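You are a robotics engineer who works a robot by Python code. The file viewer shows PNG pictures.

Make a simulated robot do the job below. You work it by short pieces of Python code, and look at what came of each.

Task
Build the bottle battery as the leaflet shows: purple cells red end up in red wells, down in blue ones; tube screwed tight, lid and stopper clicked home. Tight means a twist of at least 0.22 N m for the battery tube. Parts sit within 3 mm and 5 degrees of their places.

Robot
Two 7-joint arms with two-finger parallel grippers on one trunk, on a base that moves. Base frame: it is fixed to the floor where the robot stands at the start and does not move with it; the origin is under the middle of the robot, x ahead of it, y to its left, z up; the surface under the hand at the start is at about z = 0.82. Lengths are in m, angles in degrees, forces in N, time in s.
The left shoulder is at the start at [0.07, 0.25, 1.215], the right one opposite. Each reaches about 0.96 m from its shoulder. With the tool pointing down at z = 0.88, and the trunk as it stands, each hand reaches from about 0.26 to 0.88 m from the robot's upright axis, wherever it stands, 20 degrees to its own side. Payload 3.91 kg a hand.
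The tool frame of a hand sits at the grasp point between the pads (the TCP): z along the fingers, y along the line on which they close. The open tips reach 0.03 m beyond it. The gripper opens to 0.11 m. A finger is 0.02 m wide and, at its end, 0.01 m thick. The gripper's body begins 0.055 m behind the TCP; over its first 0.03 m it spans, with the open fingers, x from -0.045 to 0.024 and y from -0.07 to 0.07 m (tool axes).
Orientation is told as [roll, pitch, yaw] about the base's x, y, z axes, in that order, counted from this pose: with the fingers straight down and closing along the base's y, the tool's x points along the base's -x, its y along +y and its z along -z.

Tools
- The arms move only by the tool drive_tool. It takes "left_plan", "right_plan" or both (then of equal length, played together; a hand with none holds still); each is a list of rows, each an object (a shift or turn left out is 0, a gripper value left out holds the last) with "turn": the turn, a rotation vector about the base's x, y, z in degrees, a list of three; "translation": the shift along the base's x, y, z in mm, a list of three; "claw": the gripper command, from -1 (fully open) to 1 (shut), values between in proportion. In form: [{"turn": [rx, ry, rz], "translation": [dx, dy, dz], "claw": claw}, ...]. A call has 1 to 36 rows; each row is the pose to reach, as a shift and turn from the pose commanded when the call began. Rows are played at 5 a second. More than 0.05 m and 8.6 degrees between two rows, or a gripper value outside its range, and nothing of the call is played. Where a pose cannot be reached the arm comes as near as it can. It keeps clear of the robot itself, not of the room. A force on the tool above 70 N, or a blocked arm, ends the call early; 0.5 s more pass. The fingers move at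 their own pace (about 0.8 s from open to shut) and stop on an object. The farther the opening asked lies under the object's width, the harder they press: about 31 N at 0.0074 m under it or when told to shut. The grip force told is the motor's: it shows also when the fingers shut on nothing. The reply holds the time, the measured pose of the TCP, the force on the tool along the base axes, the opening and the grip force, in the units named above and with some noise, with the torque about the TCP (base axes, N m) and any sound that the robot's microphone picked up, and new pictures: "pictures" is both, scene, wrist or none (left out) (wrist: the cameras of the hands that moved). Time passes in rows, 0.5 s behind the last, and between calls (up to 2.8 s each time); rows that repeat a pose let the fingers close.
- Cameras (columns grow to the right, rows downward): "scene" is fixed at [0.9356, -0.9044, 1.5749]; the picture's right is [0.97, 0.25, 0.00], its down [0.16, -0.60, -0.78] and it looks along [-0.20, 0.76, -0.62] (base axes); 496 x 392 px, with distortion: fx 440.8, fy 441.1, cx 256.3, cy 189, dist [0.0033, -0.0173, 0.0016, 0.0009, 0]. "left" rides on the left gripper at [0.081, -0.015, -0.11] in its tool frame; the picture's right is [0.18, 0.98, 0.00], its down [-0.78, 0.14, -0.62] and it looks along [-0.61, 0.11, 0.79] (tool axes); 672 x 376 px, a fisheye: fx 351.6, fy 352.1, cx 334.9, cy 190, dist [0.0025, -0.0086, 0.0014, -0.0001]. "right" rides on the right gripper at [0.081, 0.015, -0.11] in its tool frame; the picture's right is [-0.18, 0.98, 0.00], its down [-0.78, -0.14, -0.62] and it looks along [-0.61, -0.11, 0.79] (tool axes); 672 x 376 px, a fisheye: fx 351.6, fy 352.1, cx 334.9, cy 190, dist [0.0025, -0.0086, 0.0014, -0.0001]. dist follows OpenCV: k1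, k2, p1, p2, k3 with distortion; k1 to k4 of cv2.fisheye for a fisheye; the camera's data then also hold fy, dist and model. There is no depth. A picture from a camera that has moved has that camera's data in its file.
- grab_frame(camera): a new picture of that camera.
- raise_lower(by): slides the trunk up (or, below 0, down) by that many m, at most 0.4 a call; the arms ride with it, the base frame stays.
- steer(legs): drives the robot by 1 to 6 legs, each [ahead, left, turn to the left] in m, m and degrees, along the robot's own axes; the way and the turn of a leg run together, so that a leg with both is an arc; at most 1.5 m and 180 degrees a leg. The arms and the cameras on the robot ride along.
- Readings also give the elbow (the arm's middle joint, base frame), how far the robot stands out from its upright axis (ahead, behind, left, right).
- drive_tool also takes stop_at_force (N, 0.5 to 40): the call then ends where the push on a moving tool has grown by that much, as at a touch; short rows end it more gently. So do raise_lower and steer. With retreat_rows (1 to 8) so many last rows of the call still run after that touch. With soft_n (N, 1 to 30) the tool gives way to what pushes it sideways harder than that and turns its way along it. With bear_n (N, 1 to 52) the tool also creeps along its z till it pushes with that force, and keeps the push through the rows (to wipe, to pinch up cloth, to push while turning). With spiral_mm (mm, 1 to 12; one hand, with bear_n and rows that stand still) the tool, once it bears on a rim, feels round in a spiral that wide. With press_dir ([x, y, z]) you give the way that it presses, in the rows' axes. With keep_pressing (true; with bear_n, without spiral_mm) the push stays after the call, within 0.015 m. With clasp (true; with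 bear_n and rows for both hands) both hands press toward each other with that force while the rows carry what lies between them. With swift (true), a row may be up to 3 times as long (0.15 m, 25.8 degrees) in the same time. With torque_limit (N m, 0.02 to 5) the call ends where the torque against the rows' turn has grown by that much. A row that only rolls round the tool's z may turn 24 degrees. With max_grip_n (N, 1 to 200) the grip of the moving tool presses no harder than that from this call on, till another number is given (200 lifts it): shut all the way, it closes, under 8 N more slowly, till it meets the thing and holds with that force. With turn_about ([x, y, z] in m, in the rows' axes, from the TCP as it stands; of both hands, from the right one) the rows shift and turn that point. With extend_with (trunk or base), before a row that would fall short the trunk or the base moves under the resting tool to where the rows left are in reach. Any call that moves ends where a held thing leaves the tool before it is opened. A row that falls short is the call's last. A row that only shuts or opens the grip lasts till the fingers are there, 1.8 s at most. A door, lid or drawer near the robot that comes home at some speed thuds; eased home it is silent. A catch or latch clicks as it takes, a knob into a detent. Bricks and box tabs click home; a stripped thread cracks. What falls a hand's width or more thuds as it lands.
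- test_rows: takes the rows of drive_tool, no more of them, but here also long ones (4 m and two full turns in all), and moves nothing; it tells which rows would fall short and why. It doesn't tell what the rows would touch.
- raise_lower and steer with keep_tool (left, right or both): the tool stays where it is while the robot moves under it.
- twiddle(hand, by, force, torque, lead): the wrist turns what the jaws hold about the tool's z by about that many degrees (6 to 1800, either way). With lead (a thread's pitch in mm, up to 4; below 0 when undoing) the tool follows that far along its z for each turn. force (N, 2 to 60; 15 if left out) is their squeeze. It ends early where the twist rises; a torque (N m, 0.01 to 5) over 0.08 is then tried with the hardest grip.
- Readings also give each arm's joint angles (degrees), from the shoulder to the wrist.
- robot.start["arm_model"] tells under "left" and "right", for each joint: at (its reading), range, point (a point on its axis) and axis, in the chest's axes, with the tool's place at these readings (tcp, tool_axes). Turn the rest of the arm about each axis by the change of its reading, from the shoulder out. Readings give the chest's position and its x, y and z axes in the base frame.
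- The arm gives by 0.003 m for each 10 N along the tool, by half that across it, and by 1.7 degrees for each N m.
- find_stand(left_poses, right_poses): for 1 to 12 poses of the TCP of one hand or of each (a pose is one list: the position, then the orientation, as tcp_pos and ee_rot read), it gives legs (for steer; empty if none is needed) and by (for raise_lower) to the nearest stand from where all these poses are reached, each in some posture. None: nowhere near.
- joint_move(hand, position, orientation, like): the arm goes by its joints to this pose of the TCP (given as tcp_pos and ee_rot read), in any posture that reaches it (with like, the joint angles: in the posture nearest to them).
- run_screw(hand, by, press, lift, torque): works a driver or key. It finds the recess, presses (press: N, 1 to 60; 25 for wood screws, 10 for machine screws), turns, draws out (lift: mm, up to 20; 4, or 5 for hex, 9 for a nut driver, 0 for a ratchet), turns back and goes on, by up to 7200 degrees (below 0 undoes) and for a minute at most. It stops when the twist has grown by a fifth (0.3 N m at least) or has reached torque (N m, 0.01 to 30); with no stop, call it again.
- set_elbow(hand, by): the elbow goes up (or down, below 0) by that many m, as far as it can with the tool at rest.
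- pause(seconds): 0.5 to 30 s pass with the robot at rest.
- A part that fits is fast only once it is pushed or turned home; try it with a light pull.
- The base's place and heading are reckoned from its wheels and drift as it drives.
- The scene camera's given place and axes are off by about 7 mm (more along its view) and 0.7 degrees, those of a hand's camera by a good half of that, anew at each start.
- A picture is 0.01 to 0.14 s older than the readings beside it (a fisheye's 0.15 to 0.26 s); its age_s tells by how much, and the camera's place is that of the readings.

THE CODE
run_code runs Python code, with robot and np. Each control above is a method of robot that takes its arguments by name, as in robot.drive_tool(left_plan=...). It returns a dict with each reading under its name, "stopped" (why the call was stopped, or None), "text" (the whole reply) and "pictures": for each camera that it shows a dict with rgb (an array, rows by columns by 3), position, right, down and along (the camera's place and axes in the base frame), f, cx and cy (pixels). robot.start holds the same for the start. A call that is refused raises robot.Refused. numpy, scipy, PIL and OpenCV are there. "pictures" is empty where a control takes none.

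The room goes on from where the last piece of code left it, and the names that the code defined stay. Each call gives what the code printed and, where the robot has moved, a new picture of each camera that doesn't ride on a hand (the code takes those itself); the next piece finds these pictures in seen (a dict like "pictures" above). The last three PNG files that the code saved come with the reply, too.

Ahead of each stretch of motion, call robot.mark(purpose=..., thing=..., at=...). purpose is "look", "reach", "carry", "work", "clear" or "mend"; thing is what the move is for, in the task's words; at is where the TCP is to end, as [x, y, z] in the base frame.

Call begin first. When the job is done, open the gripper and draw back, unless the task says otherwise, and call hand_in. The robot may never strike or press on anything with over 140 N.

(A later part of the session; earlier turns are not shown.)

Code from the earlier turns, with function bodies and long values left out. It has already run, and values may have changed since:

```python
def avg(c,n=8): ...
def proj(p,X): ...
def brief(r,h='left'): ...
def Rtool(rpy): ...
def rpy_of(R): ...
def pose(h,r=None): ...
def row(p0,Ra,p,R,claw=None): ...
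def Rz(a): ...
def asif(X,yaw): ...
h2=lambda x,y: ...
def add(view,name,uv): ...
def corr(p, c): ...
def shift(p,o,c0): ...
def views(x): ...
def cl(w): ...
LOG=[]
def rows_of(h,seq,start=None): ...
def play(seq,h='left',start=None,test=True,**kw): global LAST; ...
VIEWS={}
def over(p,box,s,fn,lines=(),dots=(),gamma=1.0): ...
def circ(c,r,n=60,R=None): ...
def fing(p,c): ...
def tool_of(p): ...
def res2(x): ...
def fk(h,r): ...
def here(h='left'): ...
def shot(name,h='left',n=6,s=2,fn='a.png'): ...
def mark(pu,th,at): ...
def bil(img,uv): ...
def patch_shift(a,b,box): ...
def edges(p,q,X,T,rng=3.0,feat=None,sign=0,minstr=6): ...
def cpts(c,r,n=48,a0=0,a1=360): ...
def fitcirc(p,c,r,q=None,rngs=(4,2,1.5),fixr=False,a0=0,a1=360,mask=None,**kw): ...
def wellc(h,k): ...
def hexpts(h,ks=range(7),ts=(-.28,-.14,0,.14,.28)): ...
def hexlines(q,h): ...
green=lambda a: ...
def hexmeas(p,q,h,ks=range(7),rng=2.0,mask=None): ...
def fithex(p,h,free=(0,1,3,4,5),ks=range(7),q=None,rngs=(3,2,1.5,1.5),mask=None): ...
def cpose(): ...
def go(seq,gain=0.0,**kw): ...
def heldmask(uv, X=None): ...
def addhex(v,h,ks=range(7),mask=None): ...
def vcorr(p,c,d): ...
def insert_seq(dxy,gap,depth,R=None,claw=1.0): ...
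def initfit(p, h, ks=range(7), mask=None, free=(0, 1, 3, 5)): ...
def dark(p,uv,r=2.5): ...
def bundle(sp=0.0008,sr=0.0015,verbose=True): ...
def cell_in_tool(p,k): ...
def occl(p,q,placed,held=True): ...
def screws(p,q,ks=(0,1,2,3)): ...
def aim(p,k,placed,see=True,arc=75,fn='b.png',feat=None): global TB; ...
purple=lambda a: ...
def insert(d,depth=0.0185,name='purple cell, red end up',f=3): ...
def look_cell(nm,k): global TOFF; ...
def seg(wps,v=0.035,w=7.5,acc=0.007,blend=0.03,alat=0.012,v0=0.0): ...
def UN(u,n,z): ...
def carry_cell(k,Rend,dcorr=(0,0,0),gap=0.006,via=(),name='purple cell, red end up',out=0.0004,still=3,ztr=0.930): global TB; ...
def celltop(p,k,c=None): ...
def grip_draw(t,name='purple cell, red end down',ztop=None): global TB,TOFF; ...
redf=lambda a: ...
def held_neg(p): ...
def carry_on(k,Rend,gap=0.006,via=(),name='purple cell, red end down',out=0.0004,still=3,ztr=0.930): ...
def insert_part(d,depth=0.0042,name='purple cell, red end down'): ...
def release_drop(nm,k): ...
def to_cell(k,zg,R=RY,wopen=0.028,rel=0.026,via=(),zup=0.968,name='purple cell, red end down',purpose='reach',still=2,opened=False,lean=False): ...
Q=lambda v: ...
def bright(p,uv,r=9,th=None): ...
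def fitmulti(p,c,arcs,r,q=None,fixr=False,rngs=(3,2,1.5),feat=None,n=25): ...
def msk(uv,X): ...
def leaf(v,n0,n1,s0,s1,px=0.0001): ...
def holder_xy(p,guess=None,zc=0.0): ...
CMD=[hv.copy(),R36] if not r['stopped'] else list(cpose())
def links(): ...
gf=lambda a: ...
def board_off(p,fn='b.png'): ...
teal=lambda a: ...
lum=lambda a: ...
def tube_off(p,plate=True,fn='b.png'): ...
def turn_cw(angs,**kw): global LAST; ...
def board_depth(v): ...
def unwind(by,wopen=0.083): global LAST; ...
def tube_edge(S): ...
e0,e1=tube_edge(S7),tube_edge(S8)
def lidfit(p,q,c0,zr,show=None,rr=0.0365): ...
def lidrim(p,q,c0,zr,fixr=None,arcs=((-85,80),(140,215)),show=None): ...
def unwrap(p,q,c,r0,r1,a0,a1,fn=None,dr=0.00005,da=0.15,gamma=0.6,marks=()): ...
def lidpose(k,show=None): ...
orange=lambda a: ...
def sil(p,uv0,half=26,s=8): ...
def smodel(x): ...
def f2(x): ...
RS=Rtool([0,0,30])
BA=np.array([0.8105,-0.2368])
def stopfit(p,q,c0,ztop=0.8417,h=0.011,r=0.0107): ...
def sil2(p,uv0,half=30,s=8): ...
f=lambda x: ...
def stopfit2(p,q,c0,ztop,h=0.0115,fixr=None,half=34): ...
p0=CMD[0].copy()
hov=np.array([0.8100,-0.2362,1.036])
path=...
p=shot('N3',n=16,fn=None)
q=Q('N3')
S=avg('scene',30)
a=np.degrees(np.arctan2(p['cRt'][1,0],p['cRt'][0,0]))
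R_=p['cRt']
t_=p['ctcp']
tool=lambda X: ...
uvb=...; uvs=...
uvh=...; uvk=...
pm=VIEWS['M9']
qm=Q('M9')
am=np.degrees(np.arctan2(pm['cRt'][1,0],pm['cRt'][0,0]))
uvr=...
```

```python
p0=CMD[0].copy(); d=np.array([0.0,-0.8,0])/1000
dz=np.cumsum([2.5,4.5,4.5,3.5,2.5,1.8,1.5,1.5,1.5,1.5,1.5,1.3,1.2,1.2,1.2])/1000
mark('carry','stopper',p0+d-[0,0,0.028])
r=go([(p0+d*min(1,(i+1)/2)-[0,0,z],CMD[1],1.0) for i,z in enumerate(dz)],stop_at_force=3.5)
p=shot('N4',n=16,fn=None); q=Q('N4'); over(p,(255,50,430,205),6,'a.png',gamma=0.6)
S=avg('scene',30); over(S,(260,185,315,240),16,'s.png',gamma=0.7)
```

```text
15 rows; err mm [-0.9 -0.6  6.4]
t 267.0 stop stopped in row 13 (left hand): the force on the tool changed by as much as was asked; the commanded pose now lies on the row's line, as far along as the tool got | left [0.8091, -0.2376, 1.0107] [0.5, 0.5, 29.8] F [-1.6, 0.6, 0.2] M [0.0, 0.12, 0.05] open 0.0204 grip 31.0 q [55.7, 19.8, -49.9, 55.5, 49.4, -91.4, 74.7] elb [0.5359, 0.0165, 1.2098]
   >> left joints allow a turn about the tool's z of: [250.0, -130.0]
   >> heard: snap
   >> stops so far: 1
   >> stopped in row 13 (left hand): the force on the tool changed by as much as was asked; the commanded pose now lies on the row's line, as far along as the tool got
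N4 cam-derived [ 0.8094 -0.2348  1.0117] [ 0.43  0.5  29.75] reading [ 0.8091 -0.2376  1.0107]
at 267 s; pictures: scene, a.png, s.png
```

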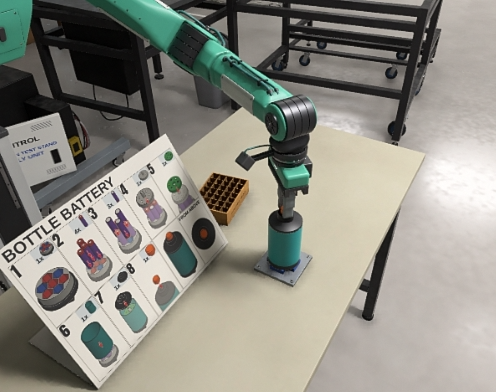

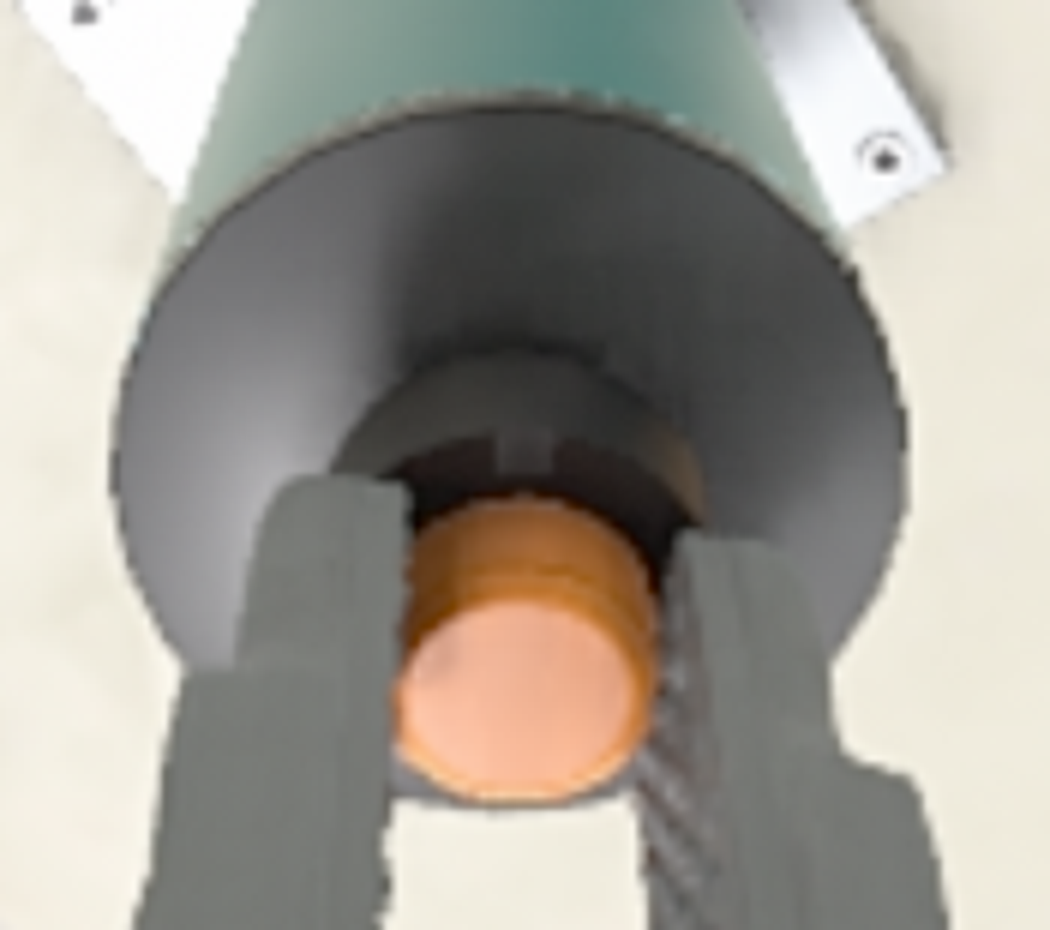

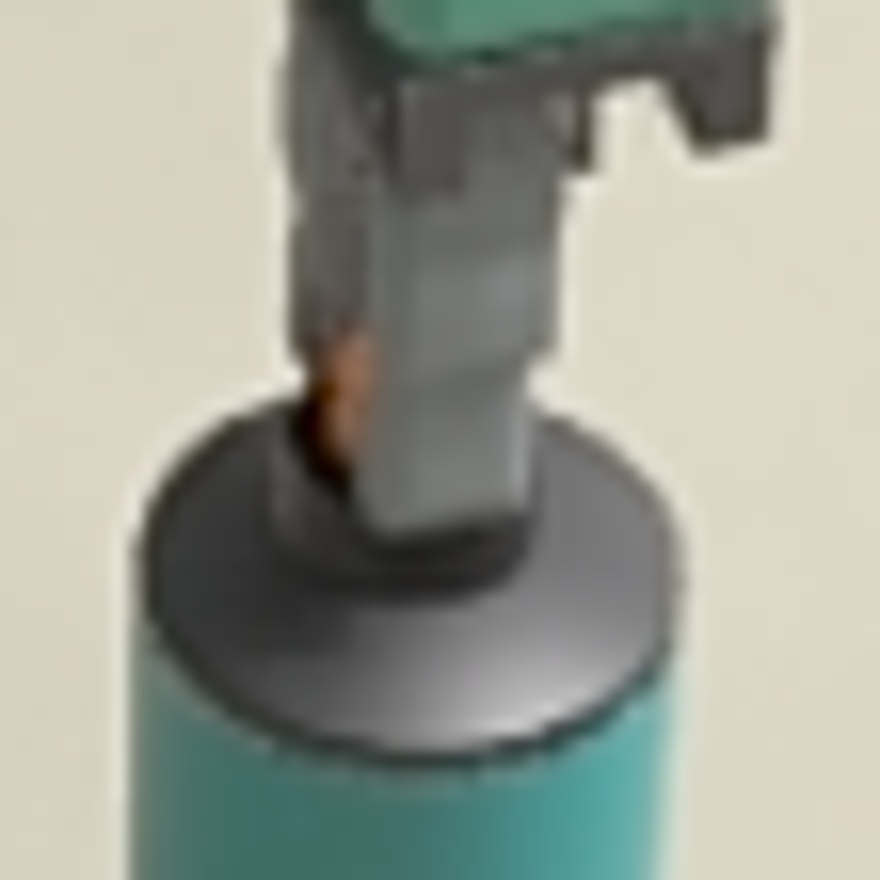

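```python
CMD[0],CMD[1]=cpose(); p0=CMD[0].copy(); d=np.array([-0.0004,0.0002,0])
mark('work','stopper',p0+d-[0,0,0.001])
r=go([(p0+d,CMD[1],1.0)]*5,bear_n=10)
print([l for l in r['text'].split('\n') if 'left_mean' in l])
p=shot('N5',n=16,fn=None); q=Q('N5'); over(p,(255,50,430,205),6,'a.png',gamma=0.6)
S=avg('scene',30); over(S,(260,185,315,240),16,'s.png',gamma=0.7)
def rel(k):
    p=VIEWS[k]; q=Q(k); a=np.degrees(np.arctan2(p['cRt'][1,0],p['cRt'][0,0])); R_=p['cRt']; t_=p['ctcp']
    c,r_,e,_=fitcirc(p,t_+R_@np.array([-0.0023,0,0.0205]),0.0088,rngs=(3,2,1.5),feat=lambda x:x[...,2:3])
    cr,rr,e3,_=fitmulti(p,[0.8108,-0.2350,t_[2]-0.057],[(0,0,a-115,a-60),(0,0,a+55,a+105),(0,0,a-40,a+40)],0.0366,q=q,rngs=(3,2,1.5),feat=lum,n=25)
    print(k,'stopper top px',proj(q,c).round(2),'lid rim px',proj(q,cr).round(2),'r',round(rr,5))
rel('N4'); rel('N5')
```

```text
5 rows; err mm [-0.8 -2.1 -1.1]
t 268.2 stop None | left [0.8082, -0.2367, 1.0106] [0.1, 0.4, 29.9] F [-1.0, 0.7, 9.5] M [0.05, 0.11, 0.02] open 0.0204 grip 30.7 q [55.6, 19.8, -49.8, 55.6, 49.2, -91.2, 74.7] elb [0.5351, 0.0131, 1.2069]
   >> left joints allow a turn about the tool's z of: [250.0, -130.0]
   >> stops so far: 1
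['left_mean force: [-1.73, 0.49, 9.99]']
N5 cam-derived [ 0.807  -0.2357  1.011 ] [ 0.18  0.32 29.84] reading [ 0.8082 -0.2367  1.0106]
N4 stopper top px [340.93 165.75] lid rim px [339.64 130.87] r 0.03659
N5 stopper top px [340.95 165.76] lid rim px [339.69 130.86] r 0.03658
at 268 s; pictures: scene, a.png, s.png
```

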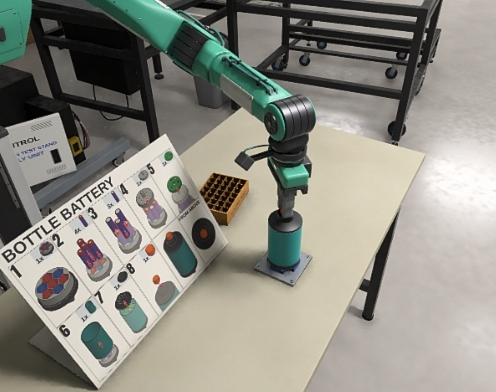

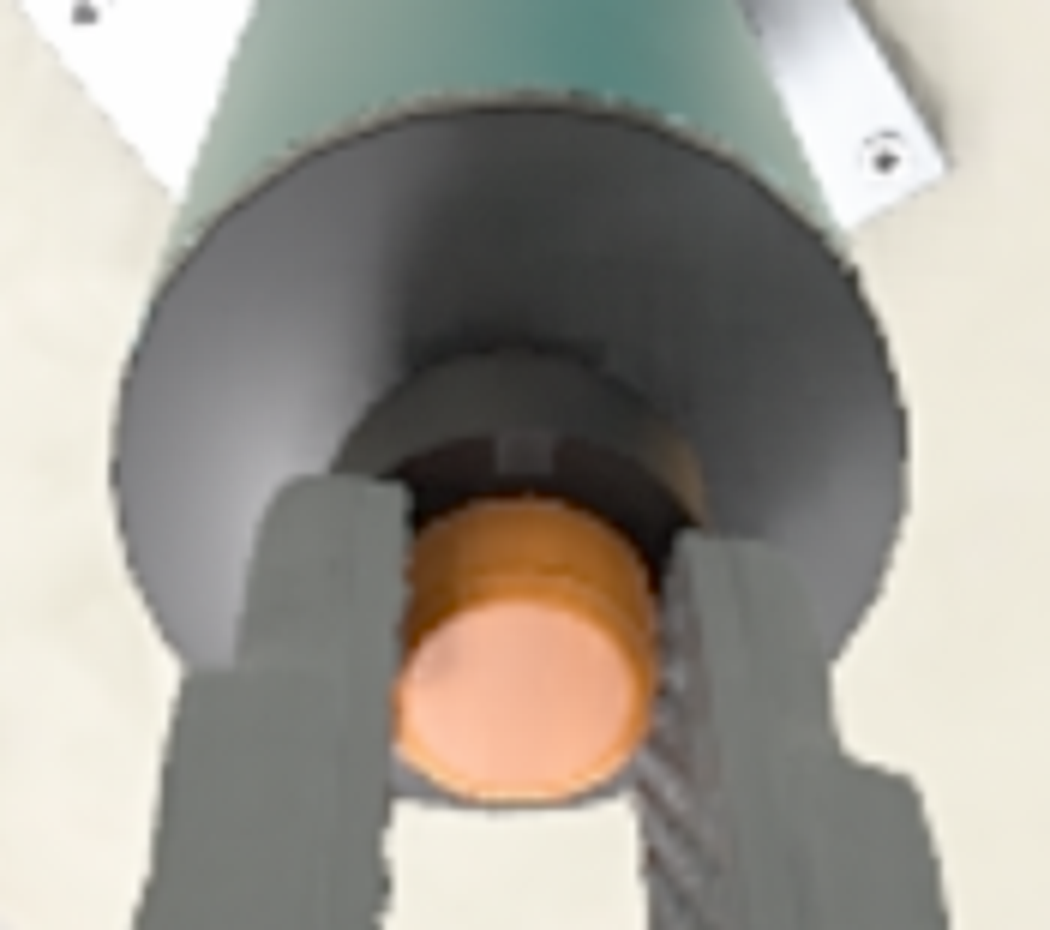

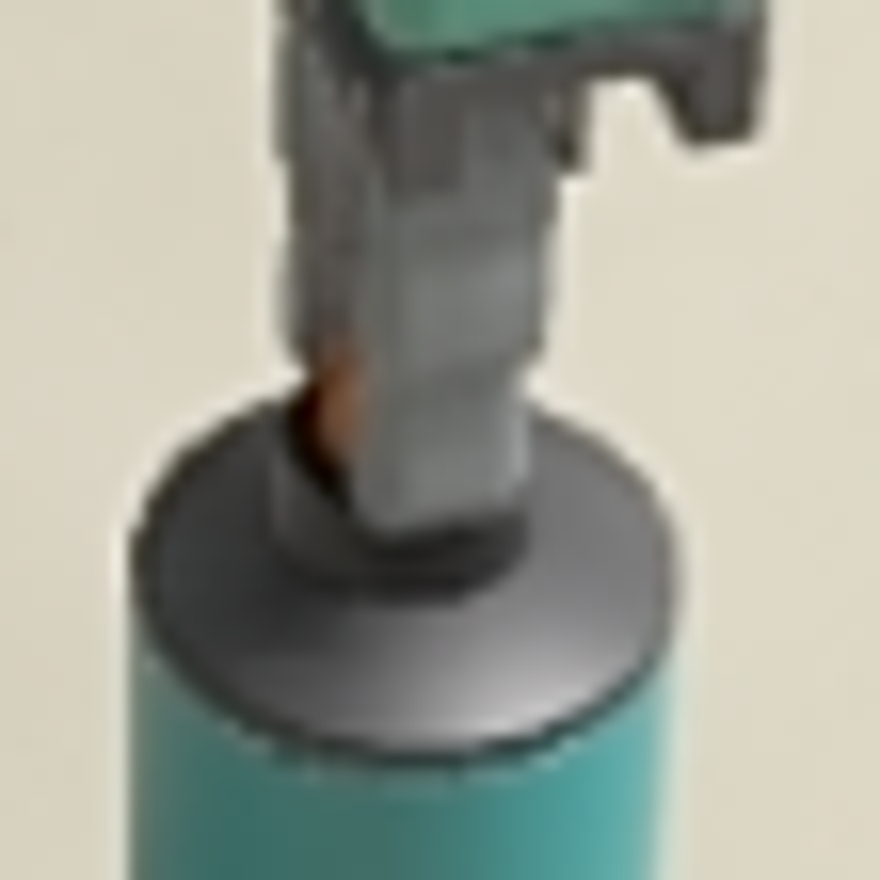

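```python
m=cpose(); mark('work','stopper',m[0]+[0,0,0.0005])
rows=[{'translation':[0,0,z],'claw':1.0} for z in [2,3.8,5.0,5.6,5.6,5.6,5.6]]
r=robot.drive_tool(left_plan=rows); LAST=r; LOG.append(r); brief(r); print([l for l in r['text'].split('\n') if 'left_mean' in l])
p=shot('N6',n=16,fn=None); rel('N6')
over(p,(255,50,430,205),6,'a.png',gamma=0.6)
```

```text
t 269.7 stop None | left [0.8081, -0.2364, 1.0107] [0.1, 0.4, 29.9] F [0.8, -1.6, -1.1] M [-0.05, -0.03, -0.03] open 0.0204 grip 31.1 q [55.4, 20.1, -49.7, 56.2, 49.2, -91.4, 74.9] elb [0.5351, 0.0184, 1.211]
   >> left joints allow a turn about the tool's z of: [250.0, -130.0]
   >> stops so far: 1
['left_mean force: [-0.45, -0.8, 0.34]']
N6 cam-derived [ 0.8069 -0.2354  1.011 ] [ 0.17  0.38 29.82] reading [ 0.8081 -0.2364  1.0107]
N6 stopper top px [340.95 165.78] lid rim px [339.53 130.74] r 0.03654
at 270 s; pictures: scene, a.png
```

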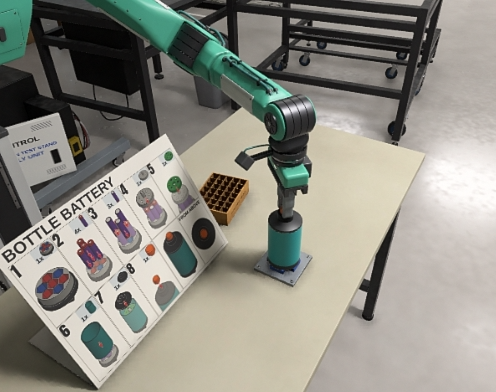

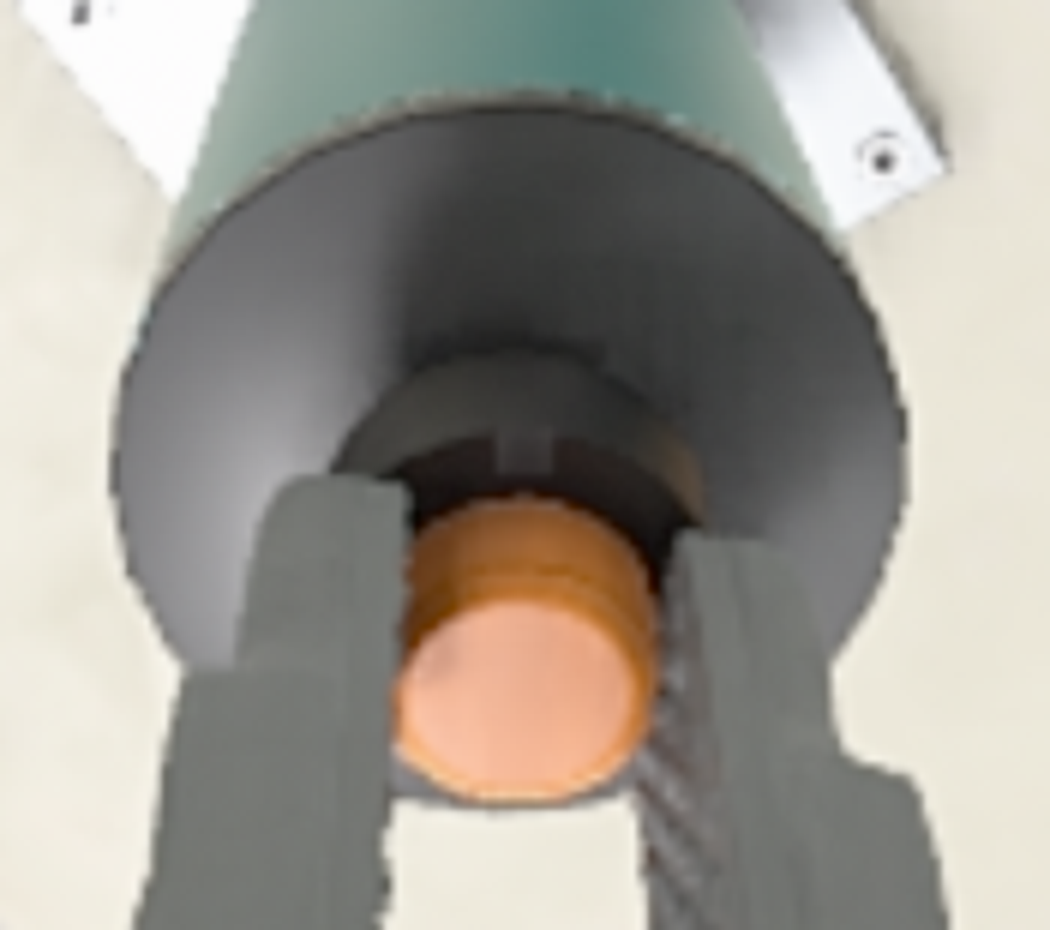

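```python
rows=[{'translation':[0,0,z],'claw':1.0} for z in [0.7,1.2,1.2,1.2,1.2]]
r=robot.drive_tool(left_plan=rows); LAST=r; LOG.append(r); brief(r); print([l for l in r['text'].split('\n') if 'left_mean' in l])
p=shot('N7',n=16,fn=None); rel('N7')
over(p,(255,50,430,205),6,'a.png',gamma=0.6)
```

```text
t 270.8 stop None | left [0.8087, -0.2366, 1.0107] [0.4, 0.5, 29.9] F [-2.0, -0.8, -2.8] M [-0.03, 0.05, 0.0] open 0.0204 grip 31.3 q [55.5, 19.9, -49.7, 55.9, 49.2, -91.5, 74.8] elb [0.5331, 0.0156, 1.2092]
   >> left joints allow a turn about the tool's z of: [250.0, -130.0]
   >> stops so far: 1
['left_mean force: [-0.78, -0.11, -2.48]']
N7 cam-derived [ 0.8086 -0.2363  1.0123] [ 0.35  0.39 29.89] reading [ 0.8087 -0.2366  1.0107]
N7 stopper top px [340.91 165.76] lid rim px [339.53 130.82] r 0.03656
at 271 s; pictures: scene, a.png
```

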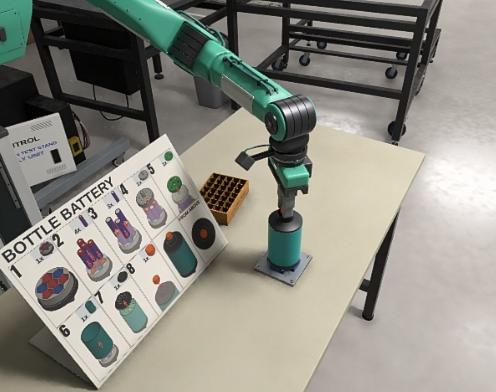

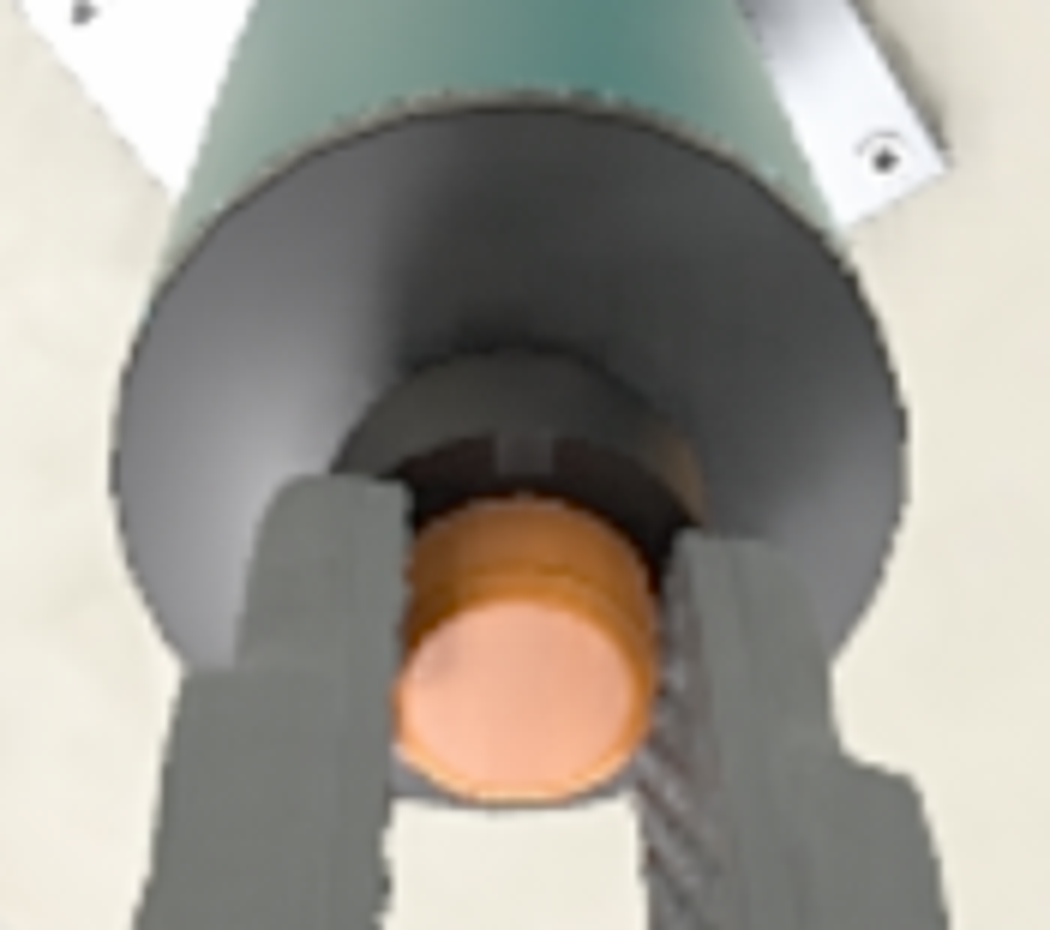

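```python
m=cpose(); CMD[0],CMD[1]=m; p0,R0=m[0].copy(),m[1].copy()
end=np.array([0.745,-0.225,1.125])
mark('clear','stopper',end)
path=seg([(p0,R0,cl(0.045)),(p0+[0,0,0.06],RS,cl(0.07)),(end,RS,-1.0)],v=0.03,acc=0.007,blend=[0,0.028,0])
r=go([(p0,R0,cl(0.04))]+path+[path[-1]])
p=shot('Z0',n=16,fn='a.png')
S=avg('scene',30); over(S,(245,190,325,295),10,'s.png',gamma=0.8); over(S,(0,0,496,392),2,'s2.png'); print((tube_edge(S)-e0).mean()/0.309)
```

```text
12 rows; err mm [-0.2  0.2  0.3]
t 273.6 stop None | left [0.7448, -0.2248, 1.1253] [-0.1, 0.1, 29.8] F [0.2, -0.1, -0.6] M [-0.03, 0.01, -0.03] open 0.1087 grip 0.0 q [55.5, 28.1, -47.2, 81.7, 55.2, -106.4, 87.8] elb [0.5388, 0.0742, 1.2221]
   >> left joints allow a turn about the tool's z of: [260.0, -90.0]
   >> stops so far: 1
  C err mm [ 0.6 -0.6 -0.3] deg [-0.21 -0.16 -0.12]
Z0 cam-derived [ 0.7456 -0.2256  1.1247] [-0.27 -0.04 29.88] reading [ 0.7448 -0.2248  1.1253]
4.935065752607174
at 274 s; pictures: scene, a.png, s.png, s2.png
```

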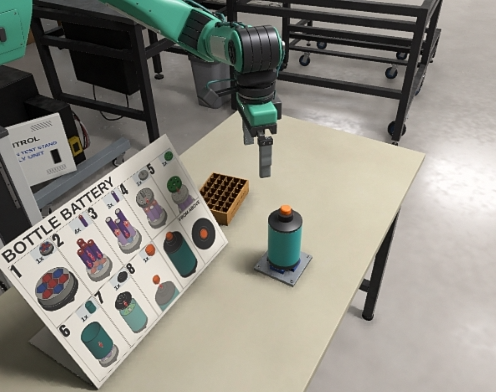

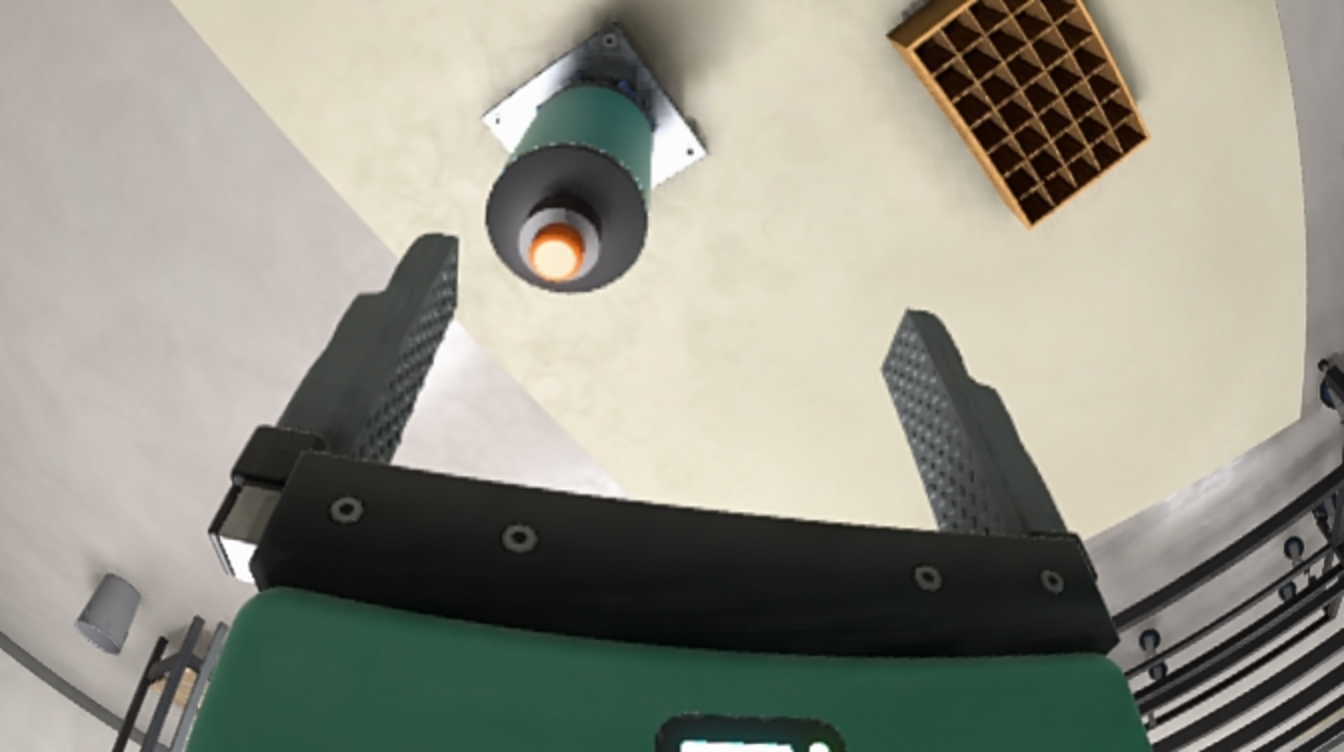

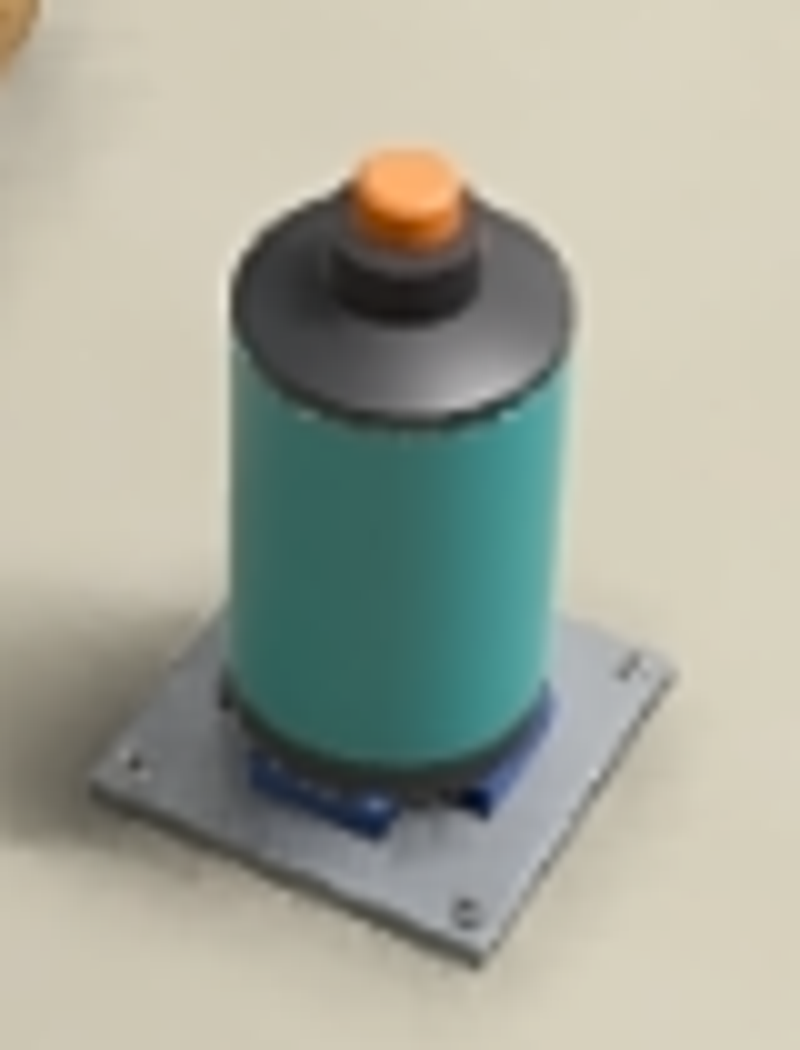

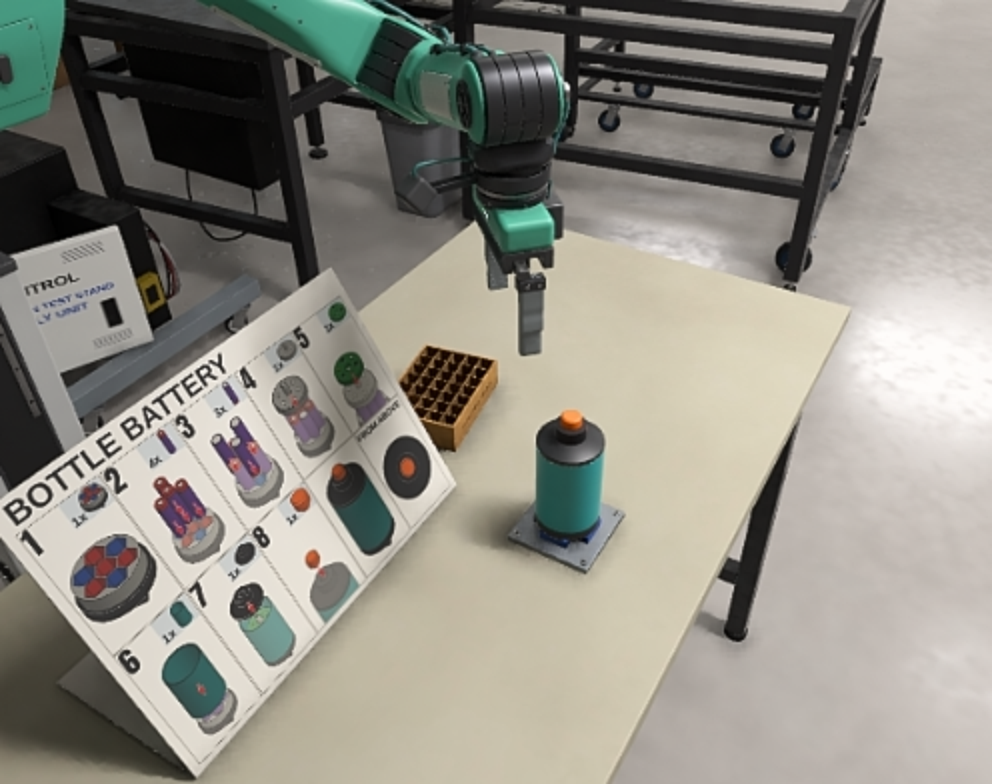

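```python
q=Q('Z0')
cr,rr,e3,uvr=fitmulti(p,[0.8105,-0.2362,0.9545],[(0,0,0,359)],0.0366,q=q,rngs=(4,2,1.5),feat=lum,n=60); print('lid rim',cr.round(4),round(rr,4),round(e3,2))
ck,rk,e,uvk=fitmulti(p,cr+[0,0,0.023],[(0,0,0,359)],0.017,q=q,rngs=(2,1.5),feat=lum,n=40); print('knob',ck.round(4),round(rk,4),round(e,2))
cs,rs,e,uvs=fitcirc(p,ck+[0,0,0.012],0.0089,rngs=(3,2,1.5),feat=lambda x:x[...,2:3]); print('stopper top (12 mm above knob)',cs.round(4),round(rs,4),round(e,2))
over(p,(230,30,350,160),8,'a.png',gamma=0.7,dots=[(uvr,'lime'),(uvk,'yellow'),(uvs,'blue')])
```

```text
lid rim [ 0.811  -0.2359  0.9545] 0.0366 0.18
knob [ 0.8109 -0.2359  0.9775] 0.0172 0.12
stopper top (12 mm above knob) [ 0.8107 -0.2358  0.9895] 0.0084 0.08
at 274 s; pictures: a.png
```

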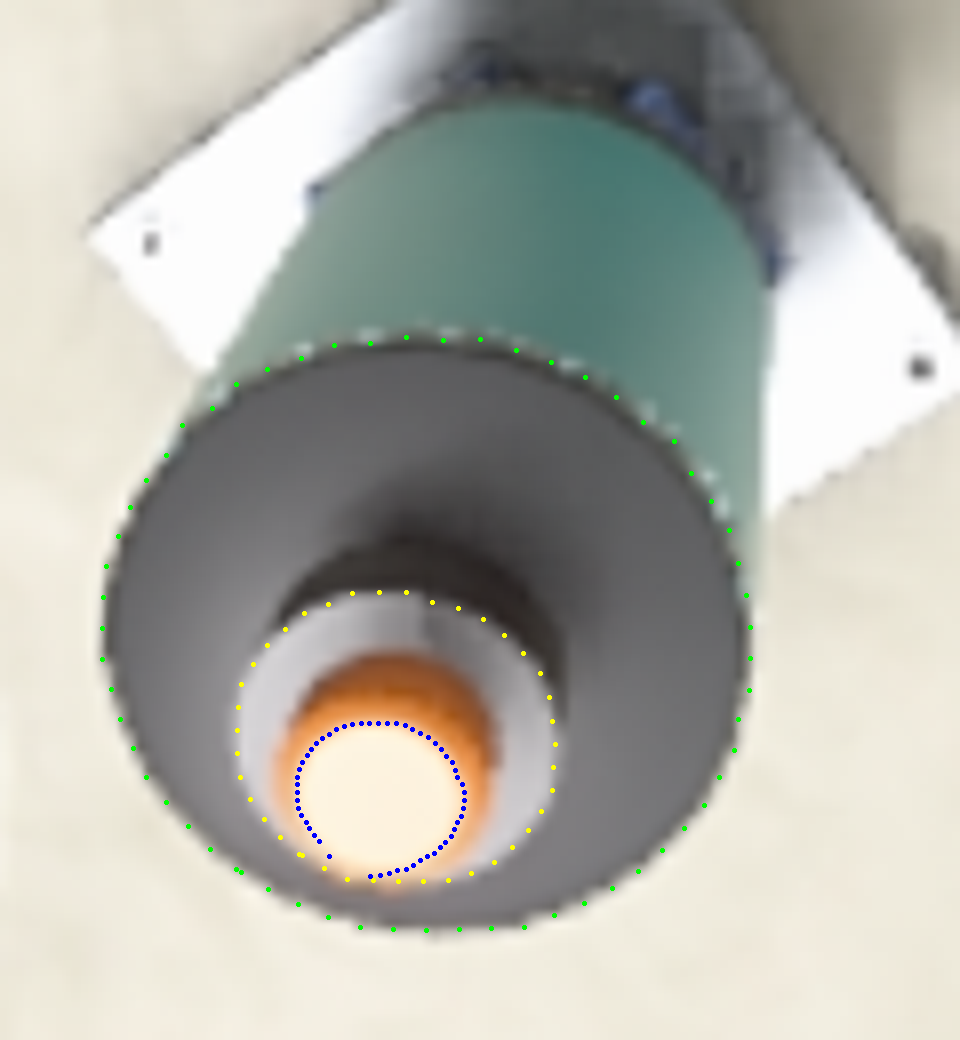

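Request:
hand_in()

```text
Handed in.
```

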